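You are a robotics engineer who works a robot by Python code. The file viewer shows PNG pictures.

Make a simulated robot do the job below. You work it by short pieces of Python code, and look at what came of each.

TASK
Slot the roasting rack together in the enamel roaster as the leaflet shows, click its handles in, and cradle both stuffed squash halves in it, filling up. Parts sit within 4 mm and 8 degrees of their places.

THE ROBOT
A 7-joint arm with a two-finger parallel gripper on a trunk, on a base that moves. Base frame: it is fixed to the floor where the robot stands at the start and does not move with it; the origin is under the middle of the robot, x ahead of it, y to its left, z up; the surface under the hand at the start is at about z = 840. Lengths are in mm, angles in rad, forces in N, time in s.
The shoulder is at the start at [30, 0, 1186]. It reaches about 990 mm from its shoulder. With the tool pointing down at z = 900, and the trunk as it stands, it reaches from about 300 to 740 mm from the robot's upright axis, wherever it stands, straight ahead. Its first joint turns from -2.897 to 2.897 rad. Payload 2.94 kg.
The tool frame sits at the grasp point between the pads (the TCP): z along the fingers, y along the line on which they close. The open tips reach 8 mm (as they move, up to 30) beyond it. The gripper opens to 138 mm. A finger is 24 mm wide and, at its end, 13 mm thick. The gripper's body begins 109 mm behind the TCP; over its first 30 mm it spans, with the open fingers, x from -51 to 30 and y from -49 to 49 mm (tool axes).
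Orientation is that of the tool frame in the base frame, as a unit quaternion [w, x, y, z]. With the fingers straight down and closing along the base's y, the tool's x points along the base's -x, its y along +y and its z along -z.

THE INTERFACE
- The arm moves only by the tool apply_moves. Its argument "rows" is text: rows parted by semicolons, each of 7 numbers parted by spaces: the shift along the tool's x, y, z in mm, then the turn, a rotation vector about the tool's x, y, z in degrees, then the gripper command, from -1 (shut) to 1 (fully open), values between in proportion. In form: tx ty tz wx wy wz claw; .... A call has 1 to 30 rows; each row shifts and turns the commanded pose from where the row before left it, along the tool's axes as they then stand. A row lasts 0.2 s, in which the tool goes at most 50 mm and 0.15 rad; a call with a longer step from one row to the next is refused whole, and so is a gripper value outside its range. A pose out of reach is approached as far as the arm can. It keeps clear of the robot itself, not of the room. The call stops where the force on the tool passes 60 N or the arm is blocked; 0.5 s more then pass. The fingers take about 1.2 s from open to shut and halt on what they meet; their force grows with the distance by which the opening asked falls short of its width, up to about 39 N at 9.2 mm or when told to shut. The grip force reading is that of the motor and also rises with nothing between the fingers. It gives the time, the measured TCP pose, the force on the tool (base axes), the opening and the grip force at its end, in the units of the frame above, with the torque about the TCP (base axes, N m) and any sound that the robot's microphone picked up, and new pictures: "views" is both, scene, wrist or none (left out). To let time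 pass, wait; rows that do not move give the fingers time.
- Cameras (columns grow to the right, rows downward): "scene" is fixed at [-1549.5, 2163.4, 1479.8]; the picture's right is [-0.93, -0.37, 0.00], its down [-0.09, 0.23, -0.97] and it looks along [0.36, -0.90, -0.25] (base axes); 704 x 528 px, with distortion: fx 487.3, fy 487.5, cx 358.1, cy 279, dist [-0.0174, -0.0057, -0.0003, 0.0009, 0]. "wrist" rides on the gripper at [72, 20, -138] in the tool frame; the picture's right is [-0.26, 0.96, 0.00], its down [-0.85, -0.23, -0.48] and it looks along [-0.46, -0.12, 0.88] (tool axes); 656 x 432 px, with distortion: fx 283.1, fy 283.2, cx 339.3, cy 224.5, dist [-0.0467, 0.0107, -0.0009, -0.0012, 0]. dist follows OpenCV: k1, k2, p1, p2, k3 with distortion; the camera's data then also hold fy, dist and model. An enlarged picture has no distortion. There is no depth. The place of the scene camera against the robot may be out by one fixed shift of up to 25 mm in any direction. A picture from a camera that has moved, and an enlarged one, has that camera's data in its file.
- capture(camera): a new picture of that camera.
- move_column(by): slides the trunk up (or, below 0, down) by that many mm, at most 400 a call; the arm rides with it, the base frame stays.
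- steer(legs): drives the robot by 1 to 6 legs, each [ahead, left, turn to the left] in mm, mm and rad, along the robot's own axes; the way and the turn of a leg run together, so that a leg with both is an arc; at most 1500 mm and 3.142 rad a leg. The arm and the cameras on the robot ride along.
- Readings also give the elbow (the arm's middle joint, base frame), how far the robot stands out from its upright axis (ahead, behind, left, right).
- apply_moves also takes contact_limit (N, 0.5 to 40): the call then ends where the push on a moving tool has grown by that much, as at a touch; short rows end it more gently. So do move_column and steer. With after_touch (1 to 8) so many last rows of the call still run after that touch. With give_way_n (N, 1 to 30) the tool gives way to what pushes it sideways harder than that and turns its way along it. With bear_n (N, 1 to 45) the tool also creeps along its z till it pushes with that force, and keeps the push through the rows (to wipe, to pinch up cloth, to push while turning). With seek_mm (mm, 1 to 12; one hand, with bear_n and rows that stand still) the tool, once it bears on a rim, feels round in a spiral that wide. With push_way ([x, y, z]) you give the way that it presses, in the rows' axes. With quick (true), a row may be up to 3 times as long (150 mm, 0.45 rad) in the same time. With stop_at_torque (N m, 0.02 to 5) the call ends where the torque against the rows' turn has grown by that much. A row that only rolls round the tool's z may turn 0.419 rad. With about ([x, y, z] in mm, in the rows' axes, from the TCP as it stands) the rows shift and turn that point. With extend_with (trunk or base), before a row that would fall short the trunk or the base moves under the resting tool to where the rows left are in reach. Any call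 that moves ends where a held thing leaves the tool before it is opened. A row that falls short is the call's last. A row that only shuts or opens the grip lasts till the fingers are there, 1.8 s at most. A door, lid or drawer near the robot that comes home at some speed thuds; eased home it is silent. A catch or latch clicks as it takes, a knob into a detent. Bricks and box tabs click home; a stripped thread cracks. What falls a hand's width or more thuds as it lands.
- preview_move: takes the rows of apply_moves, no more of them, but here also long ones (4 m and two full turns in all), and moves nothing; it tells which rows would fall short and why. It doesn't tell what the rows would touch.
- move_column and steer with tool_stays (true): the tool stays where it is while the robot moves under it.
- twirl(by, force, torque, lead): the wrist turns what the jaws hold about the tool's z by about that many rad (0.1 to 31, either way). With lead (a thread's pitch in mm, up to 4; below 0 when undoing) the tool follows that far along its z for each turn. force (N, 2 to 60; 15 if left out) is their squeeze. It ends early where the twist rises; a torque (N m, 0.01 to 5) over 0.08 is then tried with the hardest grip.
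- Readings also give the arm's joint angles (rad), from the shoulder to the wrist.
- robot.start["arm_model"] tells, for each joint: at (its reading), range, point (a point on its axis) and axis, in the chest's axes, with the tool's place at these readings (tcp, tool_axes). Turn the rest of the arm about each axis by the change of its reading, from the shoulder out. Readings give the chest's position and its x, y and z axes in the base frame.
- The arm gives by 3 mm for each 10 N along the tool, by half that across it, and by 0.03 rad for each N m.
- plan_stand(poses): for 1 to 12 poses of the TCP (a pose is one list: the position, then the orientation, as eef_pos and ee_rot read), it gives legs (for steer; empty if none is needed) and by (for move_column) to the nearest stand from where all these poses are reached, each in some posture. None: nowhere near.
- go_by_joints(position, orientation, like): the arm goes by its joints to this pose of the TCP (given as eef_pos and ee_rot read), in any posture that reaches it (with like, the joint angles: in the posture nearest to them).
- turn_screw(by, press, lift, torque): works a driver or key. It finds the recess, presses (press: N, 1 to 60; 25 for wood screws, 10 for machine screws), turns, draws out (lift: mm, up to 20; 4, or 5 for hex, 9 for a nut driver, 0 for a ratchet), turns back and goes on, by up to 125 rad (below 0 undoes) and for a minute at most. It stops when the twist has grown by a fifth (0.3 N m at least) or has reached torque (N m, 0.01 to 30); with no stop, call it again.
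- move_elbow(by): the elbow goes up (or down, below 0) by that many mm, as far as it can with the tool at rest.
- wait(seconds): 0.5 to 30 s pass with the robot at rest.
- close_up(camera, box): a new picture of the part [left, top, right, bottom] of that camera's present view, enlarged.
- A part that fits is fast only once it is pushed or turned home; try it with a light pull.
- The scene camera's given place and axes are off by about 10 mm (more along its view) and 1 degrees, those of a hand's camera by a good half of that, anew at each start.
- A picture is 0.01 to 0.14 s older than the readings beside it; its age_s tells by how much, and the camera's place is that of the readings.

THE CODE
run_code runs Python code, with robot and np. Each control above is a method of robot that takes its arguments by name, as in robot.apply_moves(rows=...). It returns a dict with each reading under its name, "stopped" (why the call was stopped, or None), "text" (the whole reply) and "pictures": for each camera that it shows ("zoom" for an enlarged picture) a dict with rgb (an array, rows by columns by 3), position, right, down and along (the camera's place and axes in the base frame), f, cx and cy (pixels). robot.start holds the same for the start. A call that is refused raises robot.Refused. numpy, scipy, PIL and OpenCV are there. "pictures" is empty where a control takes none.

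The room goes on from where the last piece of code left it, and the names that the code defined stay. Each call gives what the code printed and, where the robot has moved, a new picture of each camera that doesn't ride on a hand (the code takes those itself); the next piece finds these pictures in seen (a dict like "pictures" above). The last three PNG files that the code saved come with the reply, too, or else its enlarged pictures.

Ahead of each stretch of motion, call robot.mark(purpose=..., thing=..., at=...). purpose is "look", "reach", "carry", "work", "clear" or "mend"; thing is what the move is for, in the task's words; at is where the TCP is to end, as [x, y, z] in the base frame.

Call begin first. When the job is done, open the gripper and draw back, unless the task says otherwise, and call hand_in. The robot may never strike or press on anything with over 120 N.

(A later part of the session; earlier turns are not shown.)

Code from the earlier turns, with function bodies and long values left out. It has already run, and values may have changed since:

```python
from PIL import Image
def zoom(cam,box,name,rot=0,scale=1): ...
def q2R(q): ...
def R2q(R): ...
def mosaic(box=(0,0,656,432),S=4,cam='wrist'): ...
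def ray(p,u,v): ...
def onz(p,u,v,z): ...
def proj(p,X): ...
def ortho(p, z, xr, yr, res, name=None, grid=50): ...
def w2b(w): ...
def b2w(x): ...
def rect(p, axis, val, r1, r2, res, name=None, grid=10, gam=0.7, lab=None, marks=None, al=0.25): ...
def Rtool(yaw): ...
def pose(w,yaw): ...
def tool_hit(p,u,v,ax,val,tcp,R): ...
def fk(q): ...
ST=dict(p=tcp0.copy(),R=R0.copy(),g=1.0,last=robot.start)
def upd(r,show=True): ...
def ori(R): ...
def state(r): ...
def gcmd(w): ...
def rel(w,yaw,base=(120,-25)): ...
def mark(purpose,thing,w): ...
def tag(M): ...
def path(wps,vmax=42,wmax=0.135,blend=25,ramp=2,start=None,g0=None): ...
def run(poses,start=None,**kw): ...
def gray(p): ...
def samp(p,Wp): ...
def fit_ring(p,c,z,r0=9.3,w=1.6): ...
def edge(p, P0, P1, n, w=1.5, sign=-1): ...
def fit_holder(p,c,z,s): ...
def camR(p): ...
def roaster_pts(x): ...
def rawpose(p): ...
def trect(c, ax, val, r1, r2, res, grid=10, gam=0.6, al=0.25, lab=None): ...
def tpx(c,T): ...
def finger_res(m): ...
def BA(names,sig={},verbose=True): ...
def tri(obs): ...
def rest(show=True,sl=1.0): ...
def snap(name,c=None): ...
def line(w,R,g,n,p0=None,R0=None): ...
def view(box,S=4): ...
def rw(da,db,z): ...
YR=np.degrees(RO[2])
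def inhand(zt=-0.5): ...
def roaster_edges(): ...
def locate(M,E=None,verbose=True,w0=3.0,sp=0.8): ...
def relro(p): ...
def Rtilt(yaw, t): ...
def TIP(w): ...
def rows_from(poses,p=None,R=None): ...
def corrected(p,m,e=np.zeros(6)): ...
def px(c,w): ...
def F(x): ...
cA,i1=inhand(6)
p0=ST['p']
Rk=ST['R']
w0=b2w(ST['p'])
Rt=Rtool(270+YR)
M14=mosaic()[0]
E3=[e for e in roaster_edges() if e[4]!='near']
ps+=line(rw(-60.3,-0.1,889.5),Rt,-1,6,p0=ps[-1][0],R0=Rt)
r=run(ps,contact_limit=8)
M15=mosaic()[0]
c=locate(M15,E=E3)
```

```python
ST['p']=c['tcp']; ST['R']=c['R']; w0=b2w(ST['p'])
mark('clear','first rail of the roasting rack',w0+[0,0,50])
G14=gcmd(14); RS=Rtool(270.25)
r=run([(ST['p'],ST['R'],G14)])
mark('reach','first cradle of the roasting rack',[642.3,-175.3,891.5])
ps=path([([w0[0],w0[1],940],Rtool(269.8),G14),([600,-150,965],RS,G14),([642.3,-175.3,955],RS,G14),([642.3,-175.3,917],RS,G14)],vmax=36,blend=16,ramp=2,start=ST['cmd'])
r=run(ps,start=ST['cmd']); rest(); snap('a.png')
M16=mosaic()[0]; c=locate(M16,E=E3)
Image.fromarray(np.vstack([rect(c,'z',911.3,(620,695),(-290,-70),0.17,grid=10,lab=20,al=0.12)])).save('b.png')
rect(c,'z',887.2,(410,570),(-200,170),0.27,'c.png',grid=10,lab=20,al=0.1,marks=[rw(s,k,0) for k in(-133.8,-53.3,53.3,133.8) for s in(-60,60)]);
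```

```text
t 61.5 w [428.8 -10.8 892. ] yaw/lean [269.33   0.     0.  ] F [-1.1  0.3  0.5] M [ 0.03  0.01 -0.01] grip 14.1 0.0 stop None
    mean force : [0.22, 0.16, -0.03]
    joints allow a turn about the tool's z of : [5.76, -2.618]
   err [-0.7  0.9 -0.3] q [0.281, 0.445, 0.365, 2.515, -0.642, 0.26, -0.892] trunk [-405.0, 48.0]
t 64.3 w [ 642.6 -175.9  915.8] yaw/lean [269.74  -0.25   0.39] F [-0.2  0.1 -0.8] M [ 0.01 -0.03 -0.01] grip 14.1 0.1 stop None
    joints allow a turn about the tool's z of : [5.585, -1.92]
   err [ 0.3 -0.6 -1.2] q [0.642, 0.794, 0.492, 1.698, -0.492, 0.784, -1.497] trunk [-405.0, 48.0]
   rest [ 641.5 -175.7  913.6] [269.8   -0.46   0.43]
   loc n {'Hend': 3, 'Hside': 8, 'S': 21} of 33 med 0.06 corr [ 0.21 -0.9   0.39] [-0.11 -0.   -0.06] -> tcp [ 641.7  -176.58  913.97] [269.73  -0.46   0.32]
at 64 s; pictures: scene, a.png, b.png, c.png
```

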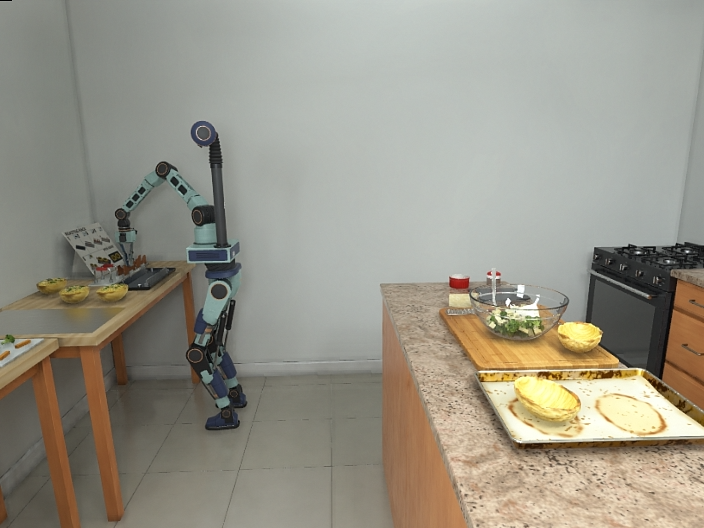

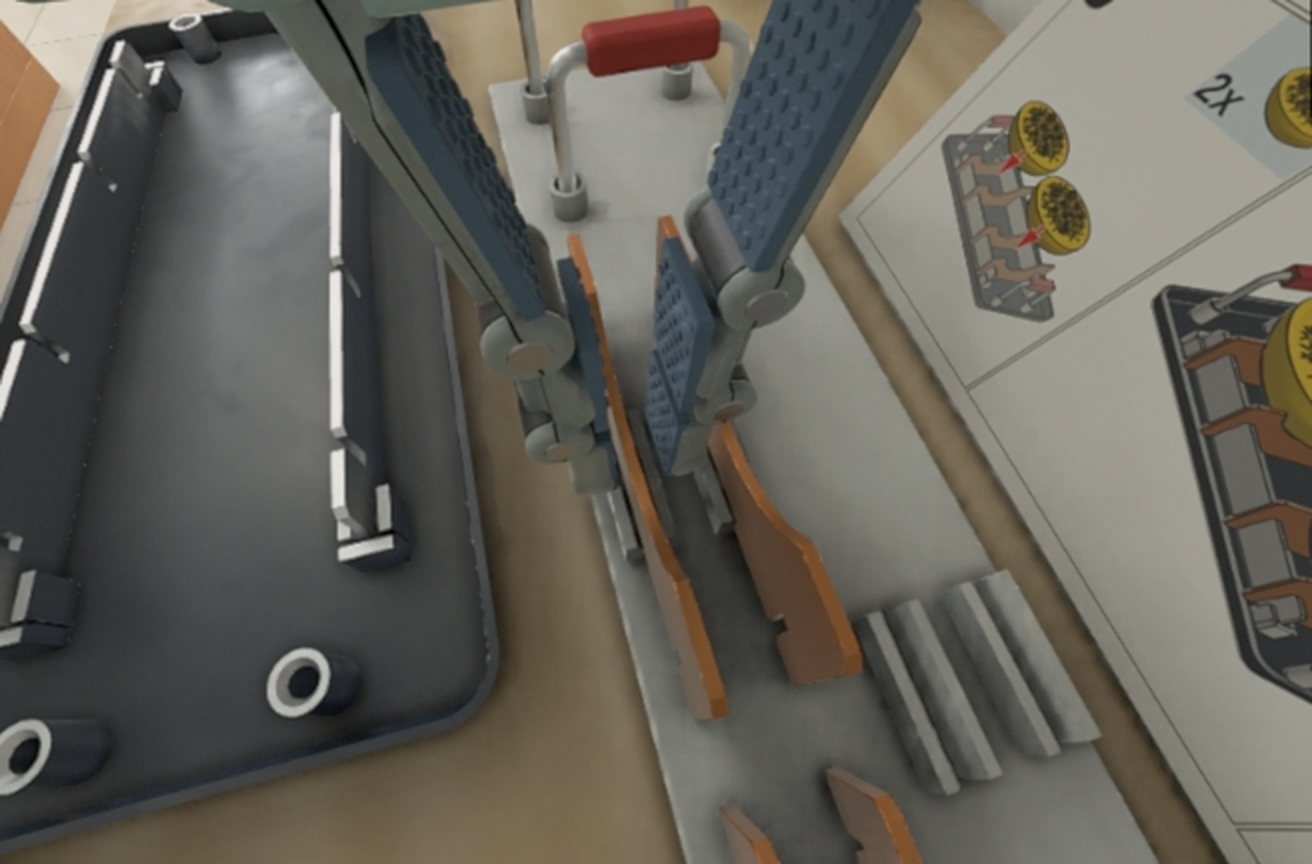

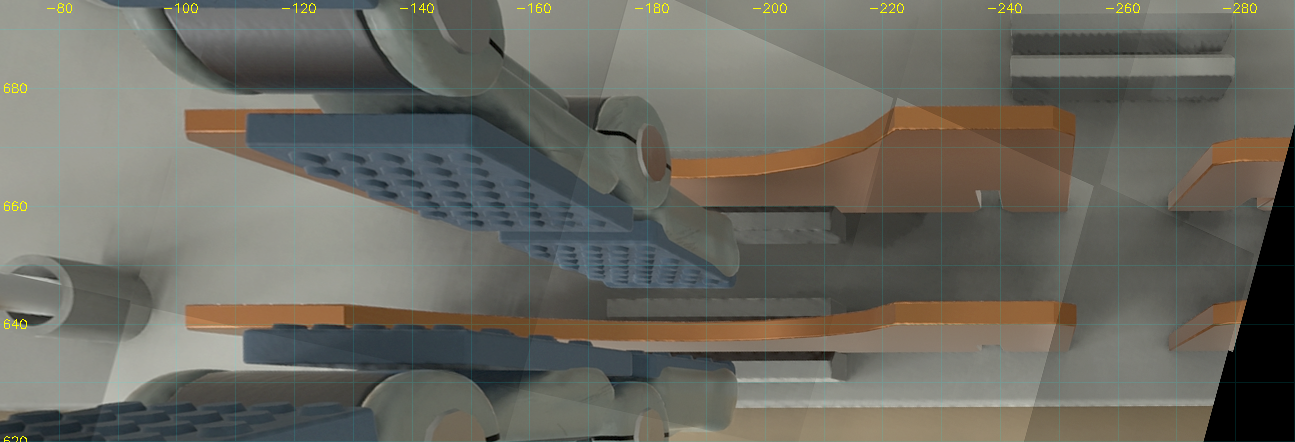

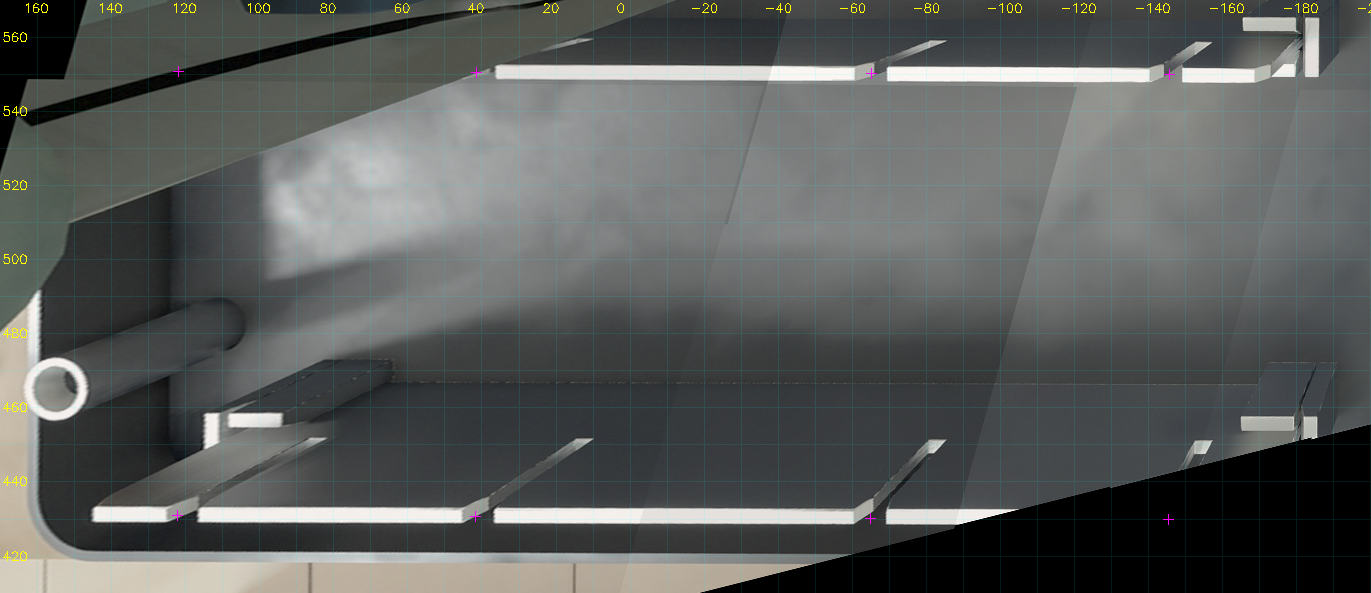

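```python
R180=Rtool(180+YR)
def pick_carry(a,b,db,name):
    r=run(line([a,b,891.8],RS,G14,3),contact_limit=6); rest()
    assert abs(b2w(ST['p'])[2]-892)<3.5
    r=run([(ST['p'],ST['R'],-1)]*2); rest()
    assert 3<r['grip_width']<5.5
    w0=b2w(ST['p']); mark('carry',name,rw(0,db,888))
    ps=path([([w0[0],w0[1],985],RS,-1),(rw(0,db,975),R180,-1),(rw(0,db,935),R180,-1)],vmax=28,wmax=0.135,blend=16,ramp=3)
    print(len(ps))
    r=run(ps); rest(); snap('a.png')
    M=mosaic()[0]; c=locate(M,E=E3)
    Image.fromarray(np.vstack([trect(c,2,-19.5,(-22,22),(-100,100),0.15,grid=10,lab=20,al=0.15)])).save('b.png')
    rect(c,'z',887.2,(410,570),(-200,170),0.27,'c.png',grid=10,lab=20,al=0.1,marks=[rw(s,k,0) for k in(-133.5,-53.1,53.1,133.5) for s in(-60,60)]);
    return M,c
ST['p']=c['tcp']; ST['R']=c['R']
M17,c=pick_carry(641.5,-175.2,133.5,'first cradle of the roasting rack')
```

```text
t 65.6 w [ 642.4 -175.3  892.6] yaw/lean [270.31   0.12  -0.19] F [-0.2 -0.1  0.1] M [ 0.02 -0.01  0.02] grip 14.1 0.1 stop None
    joints allow a turn about the tool's z of : [5.585, -1.92]
   err [ 0.9 -0.1  0.8] q [0.62, 0.826, 0.464, 1.714, -0.524, 0.726, -1.473] trunk [-405.0, 48.0]
   rest [ 641.8 -174.7  893.3] [270.24   0.04  -0.2 ]
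t 66.6 w [ 642.3 -175.1  892.7] yaw/lean [270.31   0.12  -0.19] F [-0.8 -0.1  0.1] M [-0.04 -0.   -0.04] grip 3.8 37.1 stop None
    mean force : [0.2, -0.21, -0.2]
    joints allow a turn about the tool's z of : [5.585, -1.92]
   err [ 0.5 -0.4 -0.6] q [0.62, 0.826, 0.464, 1.714, -0.524, 0.726, -1.473] trunk [-405.0, 48.0]
   rest [ 641.7 -174.6  893.3] [270.25   0.06  -0.22]
20
t 71.0 w [490.5 122.2 934.4] yaw/lean [180.21   0.16   0.2 ] F [ 0.1  0.9 -1.1] M [-0.02 -0.02  0.04] grip 3.8 36.6 stop None
    joints allow a turn about the tool's z of : [3.665, -4.363]
   err [-0.4  0.4 -0.6] q [-0.185, 0.433, 0.262, 2.234, -0.227, 0.496, 0.609] trunk [-405.0, 48.0]
   rest [488.5 121.9 934.6] [180.12   0.18   0.15]
   loc n {'far': 9, 'end': 6, 'Hend': 5, 'Hside': 6, 'S': 24} of 50 med 0.05 corr [0.75 0.42 0.22] [-0.04 -0.1   0.02] -> tcp [489.24 122.37 934.8 ] [180.14   0.28   0.11]
at 71 s; pictures: scene, a.png, b.png, c.png
```

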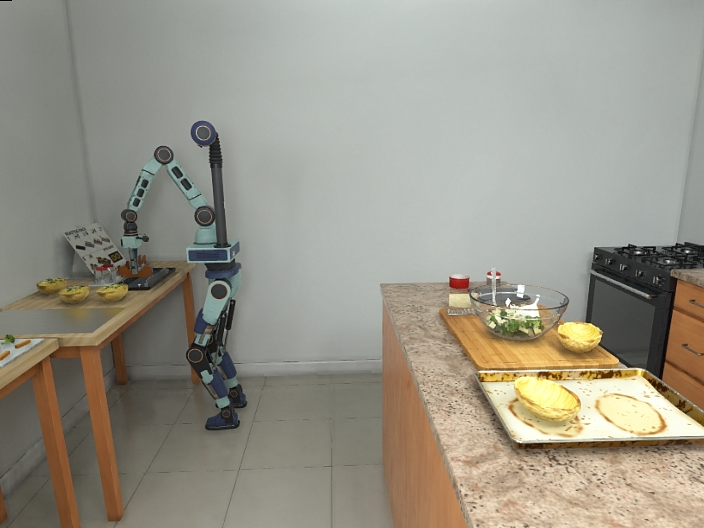

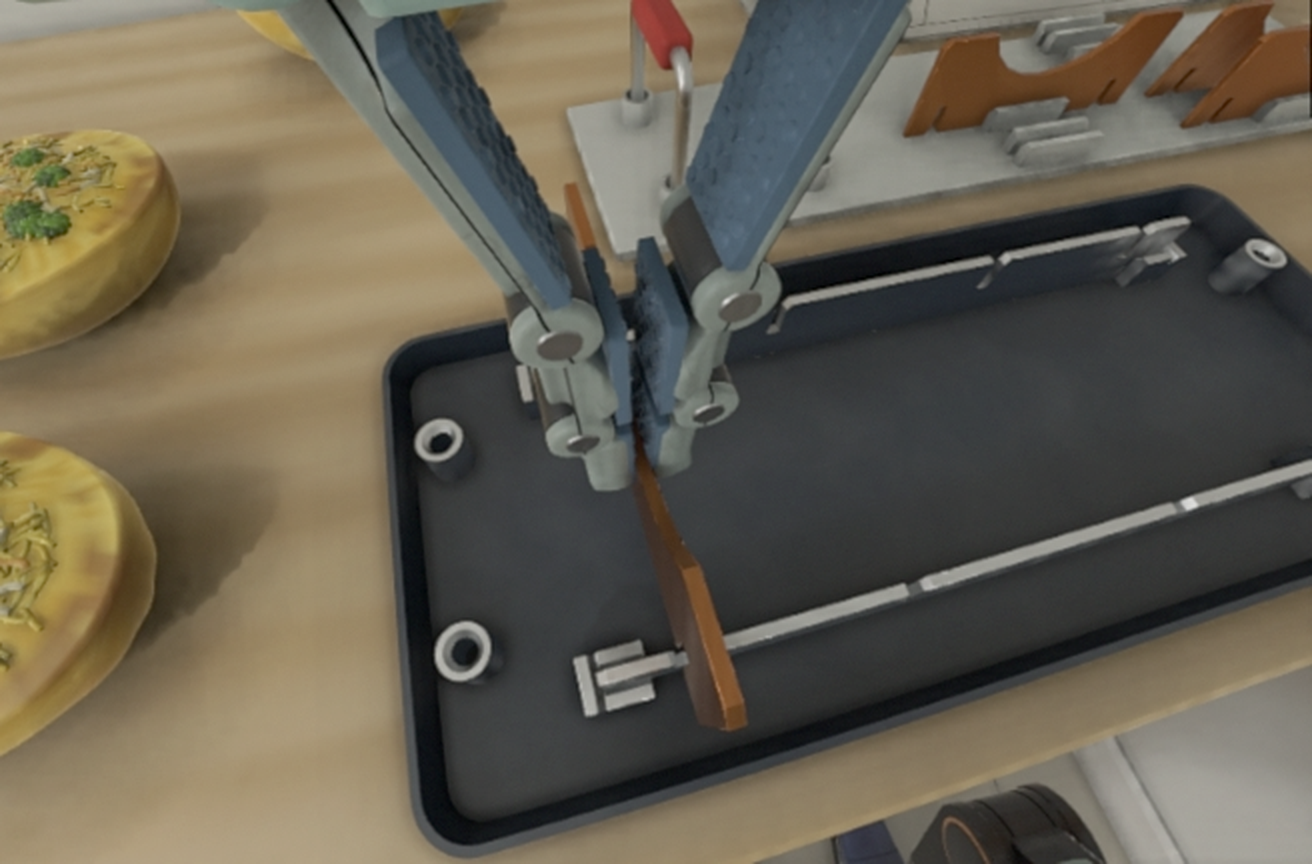

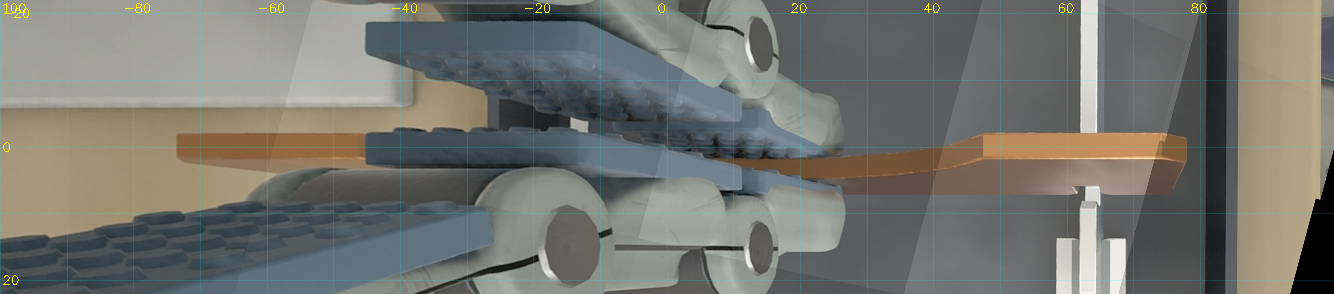

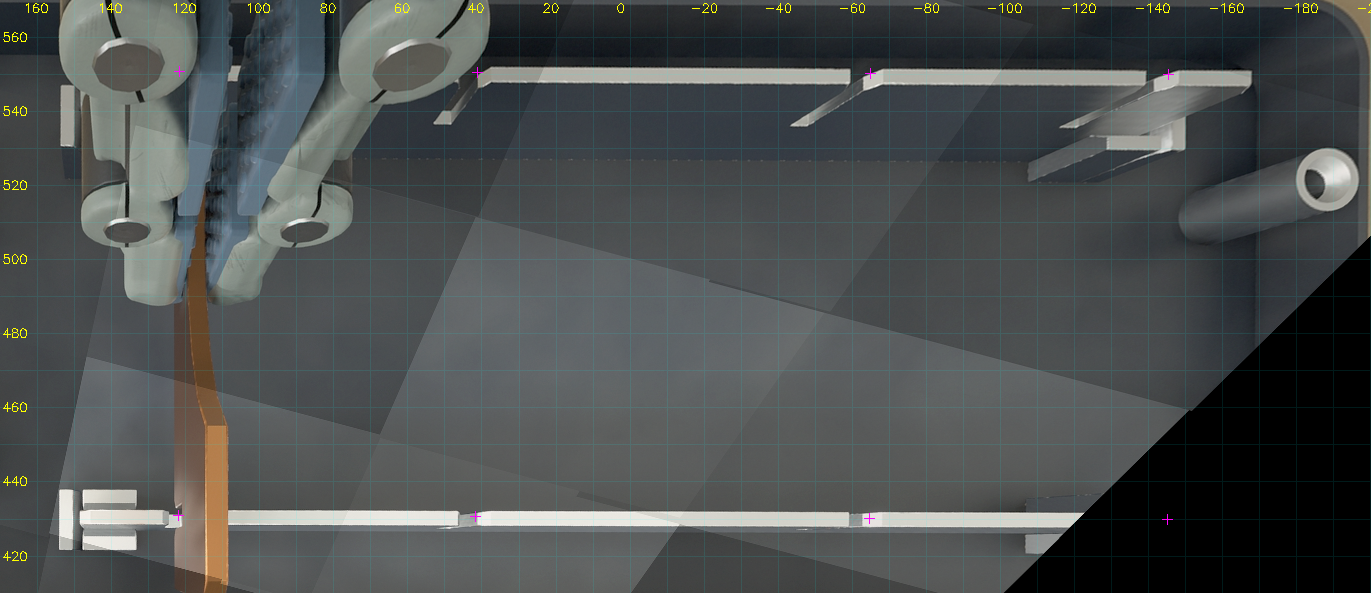

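```python
def insert(c,x0,y0,db,zb):
    ST['p']=c['tcp']; ST['R']=c['R']
    ps=line(rw(x0,db-y0,887.2+zb+3),R180,-1,2); ps+=line(rw(x0,db-y0,851.2+zb-4),R180,-1,8,p0=ps[-1][0],R0=R180)
    r=run(ps,contact_limit=10); rest()
    M=mosaic()[0]; c=locate(M,E=E3)
    for x in(-60,60): print(relro(c['tcp']+c['R']@[x+x0,y0,zb]).round(2))
    snap('a.png'); zoom('scene',[100,245,180,298],'c.png',scale=1.6)
    Image.fromarray(np.vstack([trect(c,2,-19.5,(-22,22),(-100,100),0.15,grid=10,lab=20,al=0.15)])).save('b.png')
    return M,c
M18,c=insert(c,0.6,-0.2,133.5,36)
```

```text
t 73.9 w [491.6 120.4 889.4] yaw/lean [179.74  -0.22   0.05] F [-0.4 -1.2  0.8] M [-0.01 -0.11  0.01] grip 3.8 36.7 stop stopped in row 10: the force on the tool changed by as much as was asked; the commanded pose now lies on the row's line, as far along as the tool got
    joints allow a turn about the tool's z of : [3.665, -4.538]
    stopped in row 10 : the force on the tool changed by as much as was asked; the commanded pose now lies on the row's line, as far along as the tool got
   err [ 0.1 -1.6  6.2] q [-0.234, 0.559, 0.201, 2.22, -0.271, 0.389, 0.649] trunk [-406.0, 48.0]
   rest [489.9 122.3 888.2] [179.71  -0.32   0.14]
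   loc n {'far': 8, 'end': 5, 'Hend': 5, 'Hside': 6, 'S': 15} of 39 med 0.06 corr [ 1.39 -1.22  0.29] [-0.06 -0.07 -0.03] -> tcp [491.31 121.09 888.44] [179.68  -0.25   0.08]
[ 59.68 132.53 852.19]
[-60.32 132.76 852.7 ]
at 74 s; pictures: scene, a.png, c.png, b.png
```

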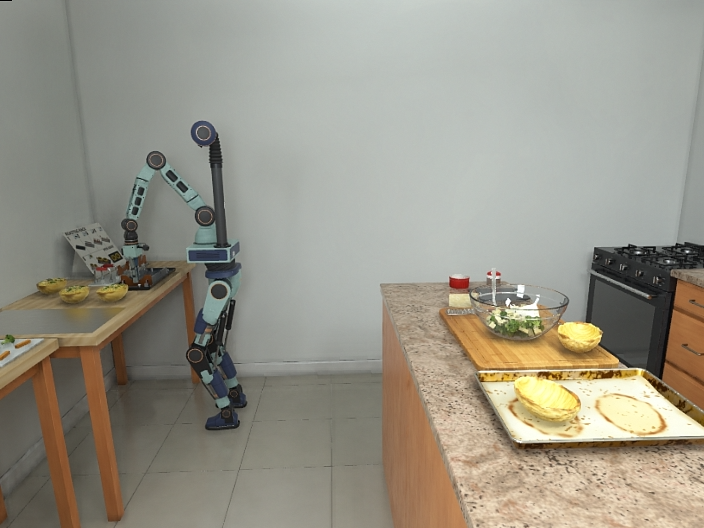

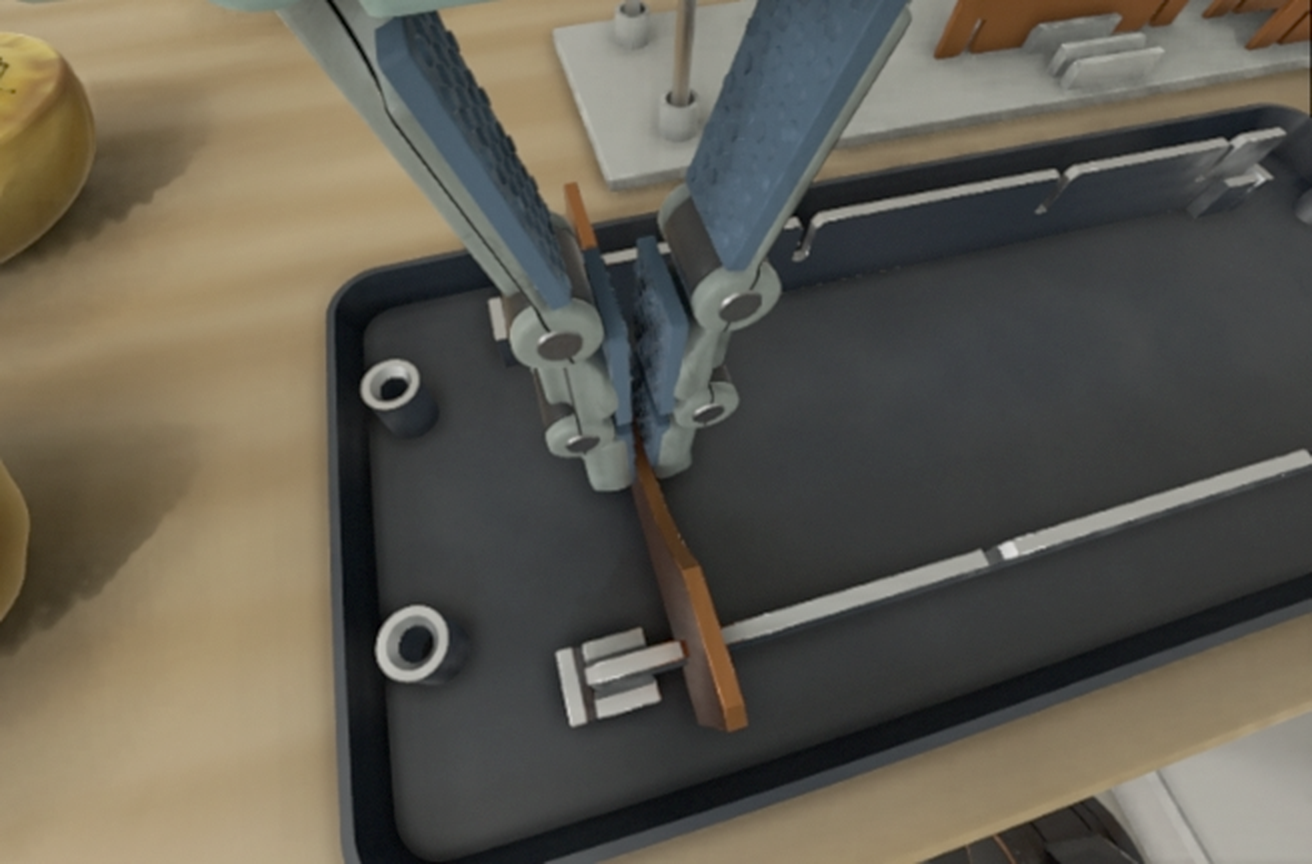

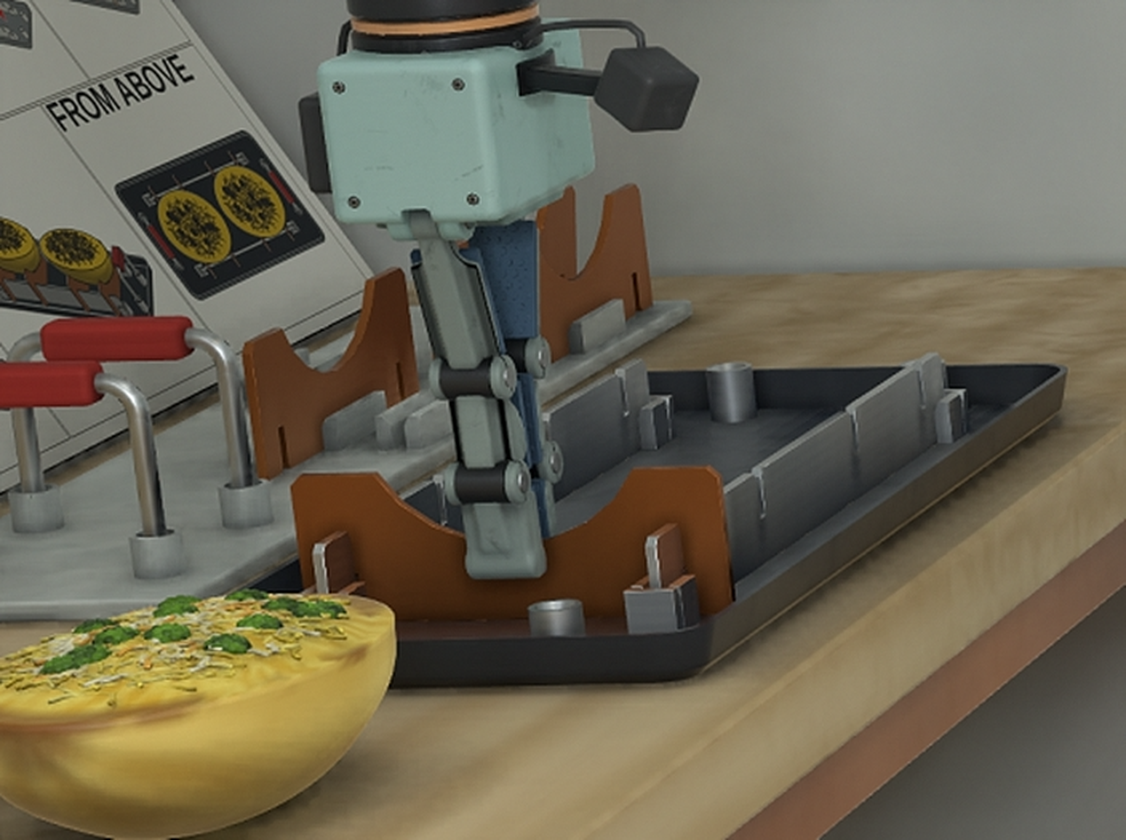

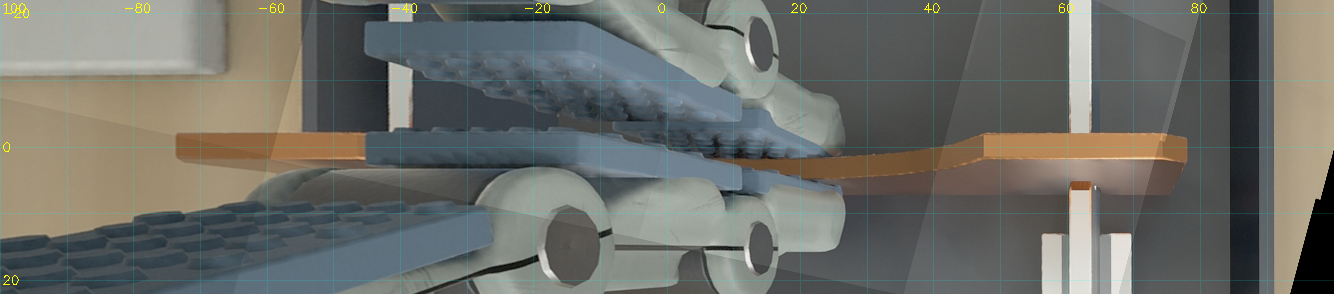

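```python
def release_go(c,prev,a,b,name):
    ST['p']=c['tcp']; ST['R']=c['R']; w0=b2w(ST['p'])
    mark('clear',prev,w0+[0,0,60])
    r=run([(ST['p'],ST['R'],G14)])
    mark('reach',name,[a,b,891.8])
    ps=path([([w0[0],w0[1],958],R180,G14),([a,b,962],RS,G14),([a,b,917],RS,G14)],vmax=36,wmax=0.14,blend=16,ramp=2,start=ST['cmd'])
    r=run(ps,start=ST['cmd']); rest(); snap('a.png')
    c=view((246,60,410,400))
    rect(c,'z',911.3,(a-25,a+25),(b-100,b+100),0.15,'b.png',grid=10,lab=20,al=0.12)
    return c
c=release_go(c,'first cradle of the roasting rack',675.2,-175.2,'second cradle of the roasting rack')
```

```text
t 74.5 w [491.6 120.4 889.4] yaw/lean [179.74  -0.22   0.05] F [0.1 0.2 0.6] M [ 0.03  0.03 -0.03] grip 14.1 0.2 stop None
    mean force : [-0.01, -0.16, 0.06]
    joints allow a turn about the tool's z of : [3.665, -4.538]
   err [ 0.3 -0.7  1. ] q [-0.232, 0.559, 0.201, 2.22, -0.271, 0.389, 0.649] trunk [-406.0, 48.0]
t 78.4 w [ 673.9 -174.7  917.7] yaw/lean [270.31   0.03  -0.25] F [ 0.2 -0.6 -0.7] M [ 0.03 -0.01  0.03] grip 14.1 0.0 stop None
    joints allow a turn about the tool's z of : [5.585, -1.92]
   err [-1.3  0.5  0.7] q [0.618, 0.853, 0.518, 1.581, -0.527, 0.846, -1.482] trunk [-406.0, 48.0]
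   rest [ 675.2 -175.9  917.8] [270.32   0.04  -0.4 ]
at 78 s; pictures: scene, a.png, b.png
```

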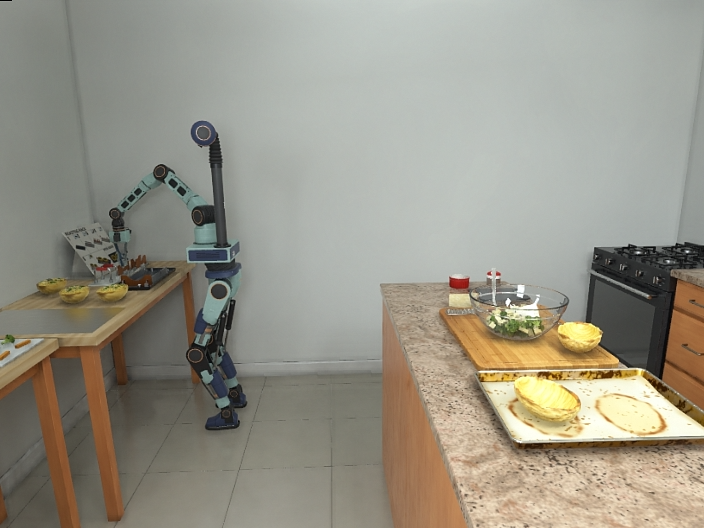

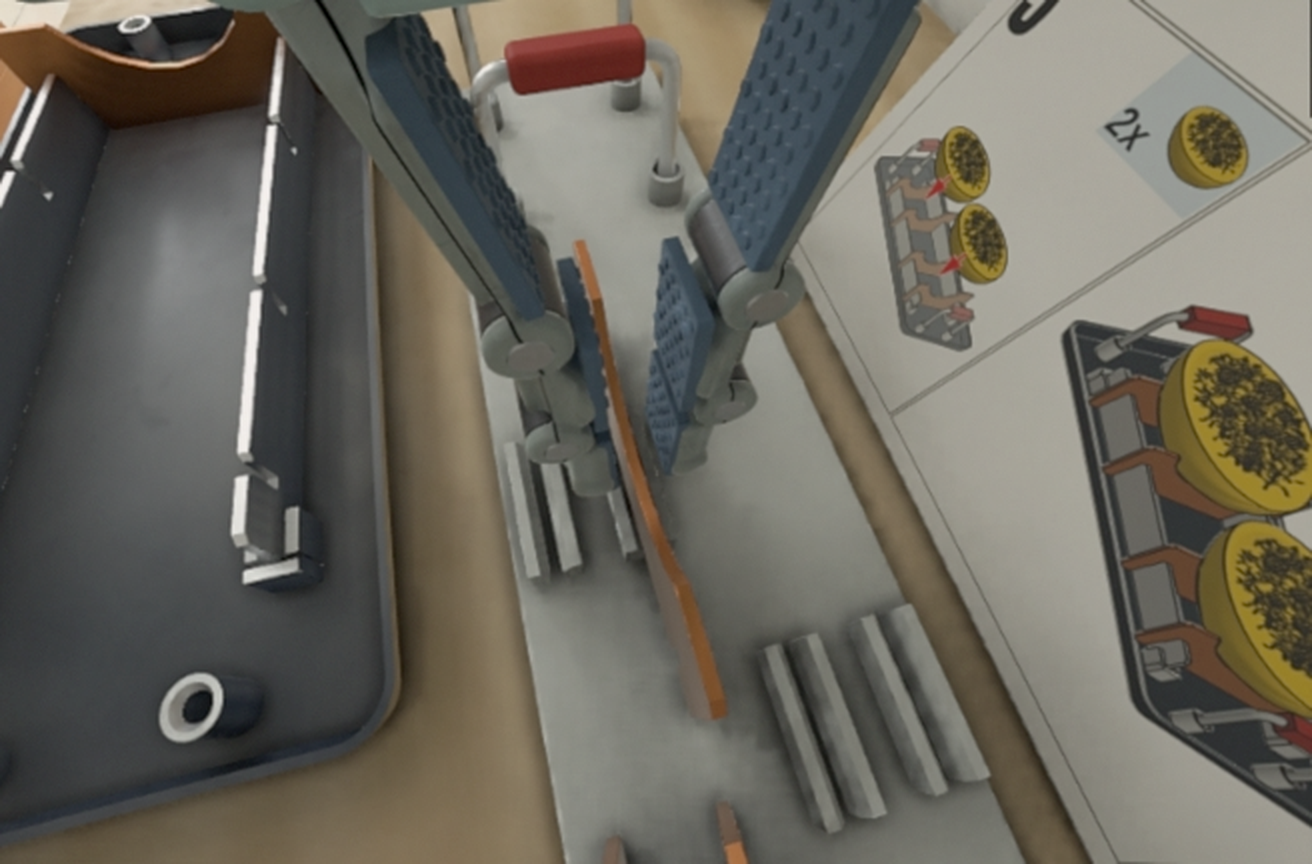

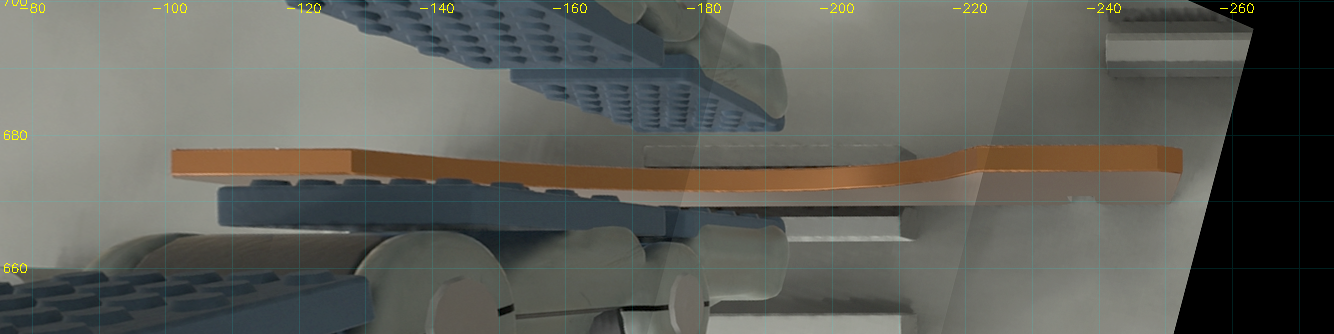

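```python
M19,c=pick_carry(676.1,-174.8,53.1,'second cradle of the roasting rack')
```

```text
t 79.9 w [ 676.  -172.7  892. ] yaw/lean [270.25   0.1    0.06] F [ 0.3 -0.3  0. ] M [-0.01 -0.    0.03] grip 14.1 0.1 stop None
    joints allow a turn about the tool's z of : [5.585, -1.92]
   err [-0.1  2.1  0.2] q [0.604, 0.904, 0.499, 1.574, -0.543, 0.803, -1.471] trunk [-406.0, 48.0]
   rest [ 675.9 -173.4  891.2] [270.23   0.25   0.26]
t 80.9 w [ 675.6 -172.6  892.3] yaw/lean [270.25   0.1    0.06] F [-0.8 -0.3  0.1] M [-0.01  0.    0.  ] grip 4.1 37.2 stop None
    mean force : [-0.21, -0.15, -0.13]
    joints allow a turn about the tool's z of : [5.585, -1.92]
   err [-0.3  0.8  1.1] q [0.604, 0.902, 0.499, 1.576, -0.543, 0.803, -1.471] trunk [-406.0, 48.0]
   rest [ 675.6 -173.3  891.4] [270.22   0.25   0.24]
20
t 85.3 w [492.3  40.8 936.5] yaw/lean [179.63  -0.2    0.16] F [ 0.9  0.1 -0.7] M [ 0.01  0.   -0.01] grip 4.1 36.6 stop None
    joints allow a turn about the tool's z of : [3.84, -4.189]
   err [ 1.8 -0.6  1.5] q [0.045, 0.396, 0.271, 2.297, -0.218, 0.473, 0.393] trunk [-406.0, 48.0]
   rest [492.   40.2 937.1] [179.66  -0.15   0.25]
   loc n {'far': 7, 'end': 8, 'Hend': 6, 'Hside': 10, 'S': 31} of 62 med 0.06 corr [-0.04  0.36 -0.89] [-0.11  0.02 -0.06] -> tcp [491.92  40.6  936.24] [179.61  -0.17   0.13]
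at 85 s; pictures: scene, a.png, b.png, c.png
```

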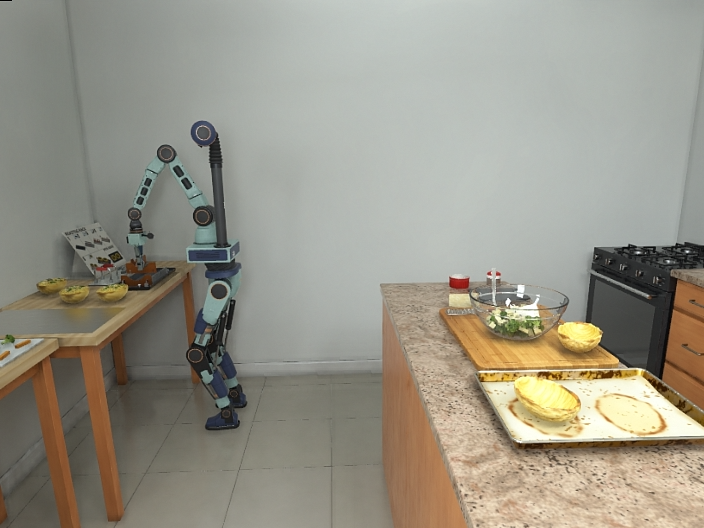

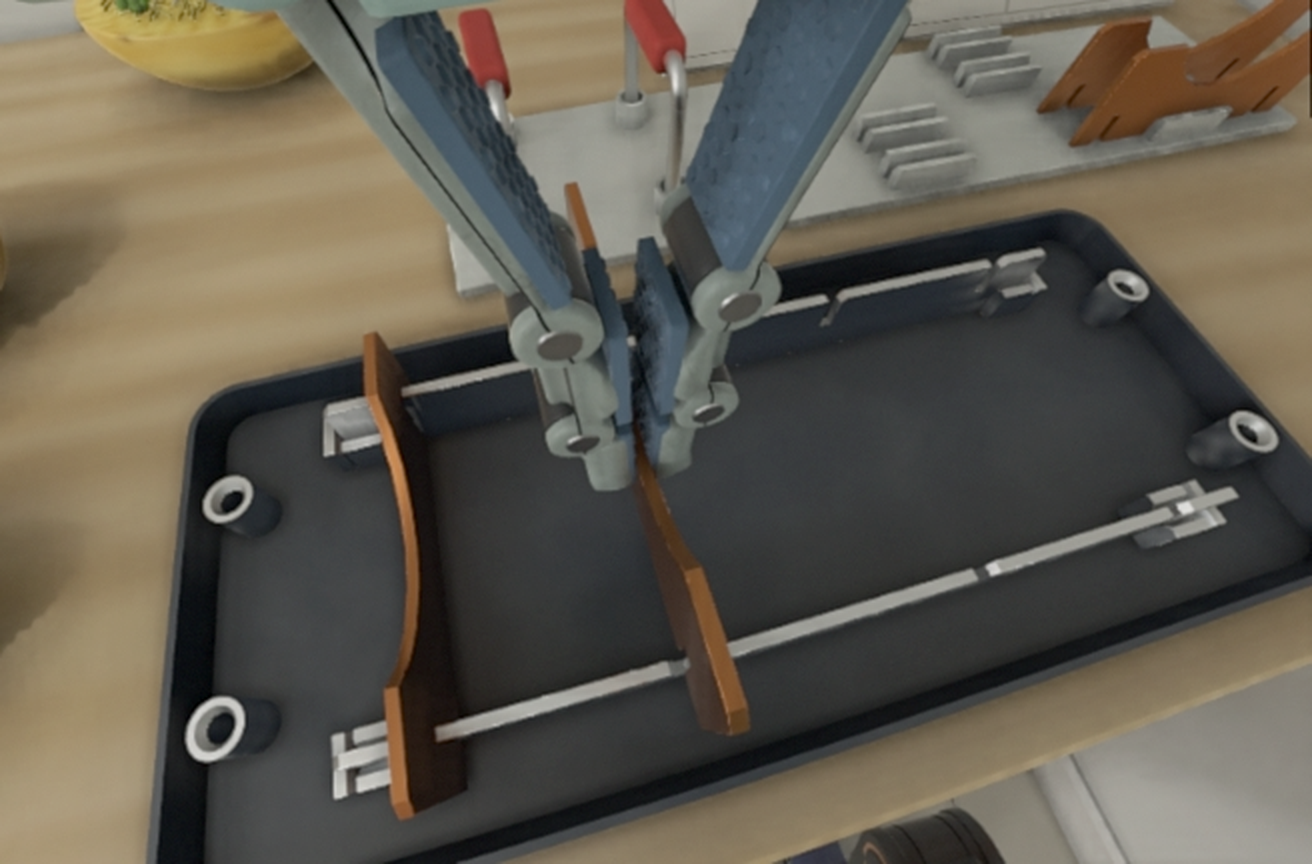

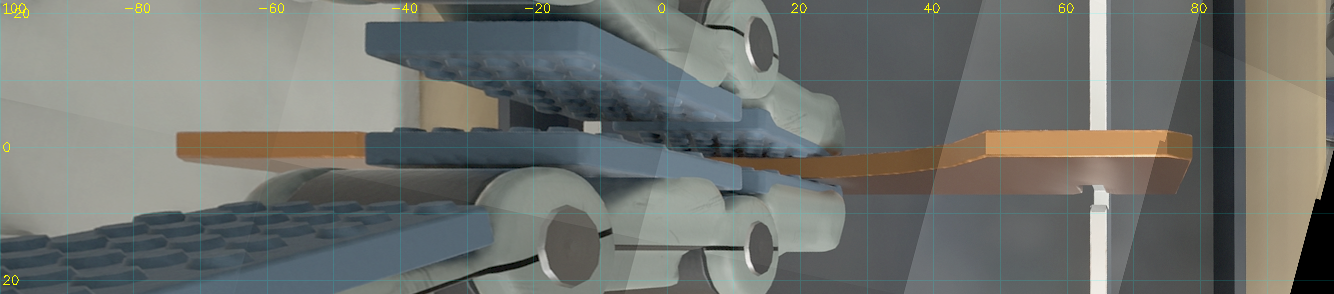

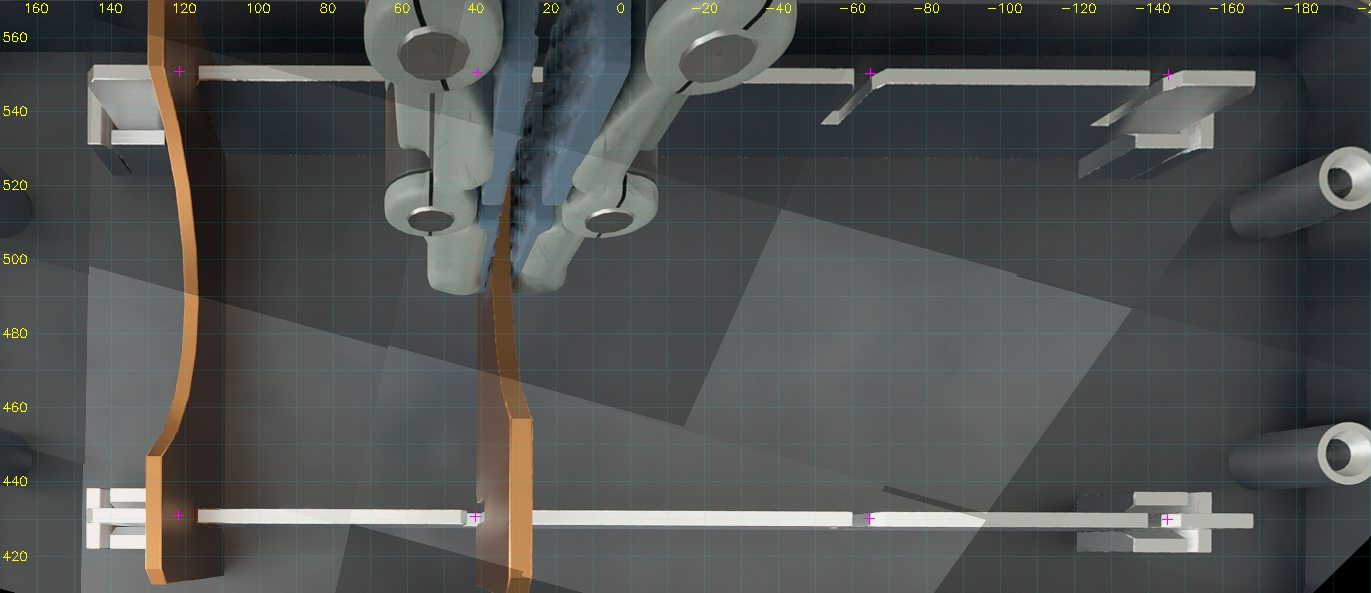

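```python
M20,c=insert(c,1.2,-0.3,52.9,36.5)
zb=relro(c['tcp'])[2]-36.5
if abs(zb-851.2)<1.8:
    c=release_go(c,'second cradle of the roasting rack',643,-354.3,'third cradle of the roasting rack')
```

```text
t 88.2 w [491.8  41.  888.2] yaw/lean [179.74  -0.09   0.14] F [-0.9 -0.3 -0.1] M [-0.04 -0.04 -0.01] grip 4.1 36.6 stop stopped in row 10: the force on the tool changed by as much as was asked; the commanded pose now lies on the row's line, as far along as the tool got
    joints allow a turn about the tool's z of : [3.84, -4.363]
    stopped in row 10 : the force on the tool changed by as much as was asked; the commanded pose now lies on the row's line, as far along as the tool got
   err [ 0.  -0.4  4.5] q [-0.031, 0.527, 0.188, 2.302, -0.283, 0.333, 0.456] trunk [-406.0, 47.0]
   rest [490.6  41.4 887. ] [179.74  -0.05   0.16]
   loc n {'far': 8, 'end': 5, 'Hend': 4, 'Hside': 6, 'S': 23} of 47 med 0.07 corr [ 0.18 -0.49  0.32] [-0.06 -0.06 -0.08] -> tcp [490.81  40.91 887.3 ] [179.66   0.01   0.1 ]
[ 59.02  52.24 850.81]
[-60.97  52.51 850.79]
t 88.8 w [491.8  41.  888.1] yaw/lean [179.74  -0.09   0.14] F [ 1.2 -0.1  0.5] M [-0.    0.04 -0.03] grip 14.0 0.1 stop None
    mean force : [-0.19, 0.0, 0.13]
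    joints allow a turn about the tool's z of : [3.84, -4.363]
   err [1.  0.1 0.8] q [-0.031, 0.527, 0.187, 2.302, -0.283, 0.332, 0.456] trunk [-406.0, 47.0]
t 92.6 w [ 643.2 -354.5  916.9] yaw/lean [270.41  -0.13  -0.22] F [ 0.5 -0.  -0.2] M [0.03 0.02 0.02] grip 14.0 0.1 stop None
    joints allow a turn about the tool's z of : [5.76, -1.396]
   err [ 0.2 -0.2 -0.1] q [0.881, 0.967, 0.52, 1.353, -0.529, 0.96, -1.836] trunk [-406.0, 47.0]
   rest [ 644.6 -354.5  915.9] [270.55  -0.13  -0.21]
at 93 s; pictures: scene, c.png, a.png, b.png
```

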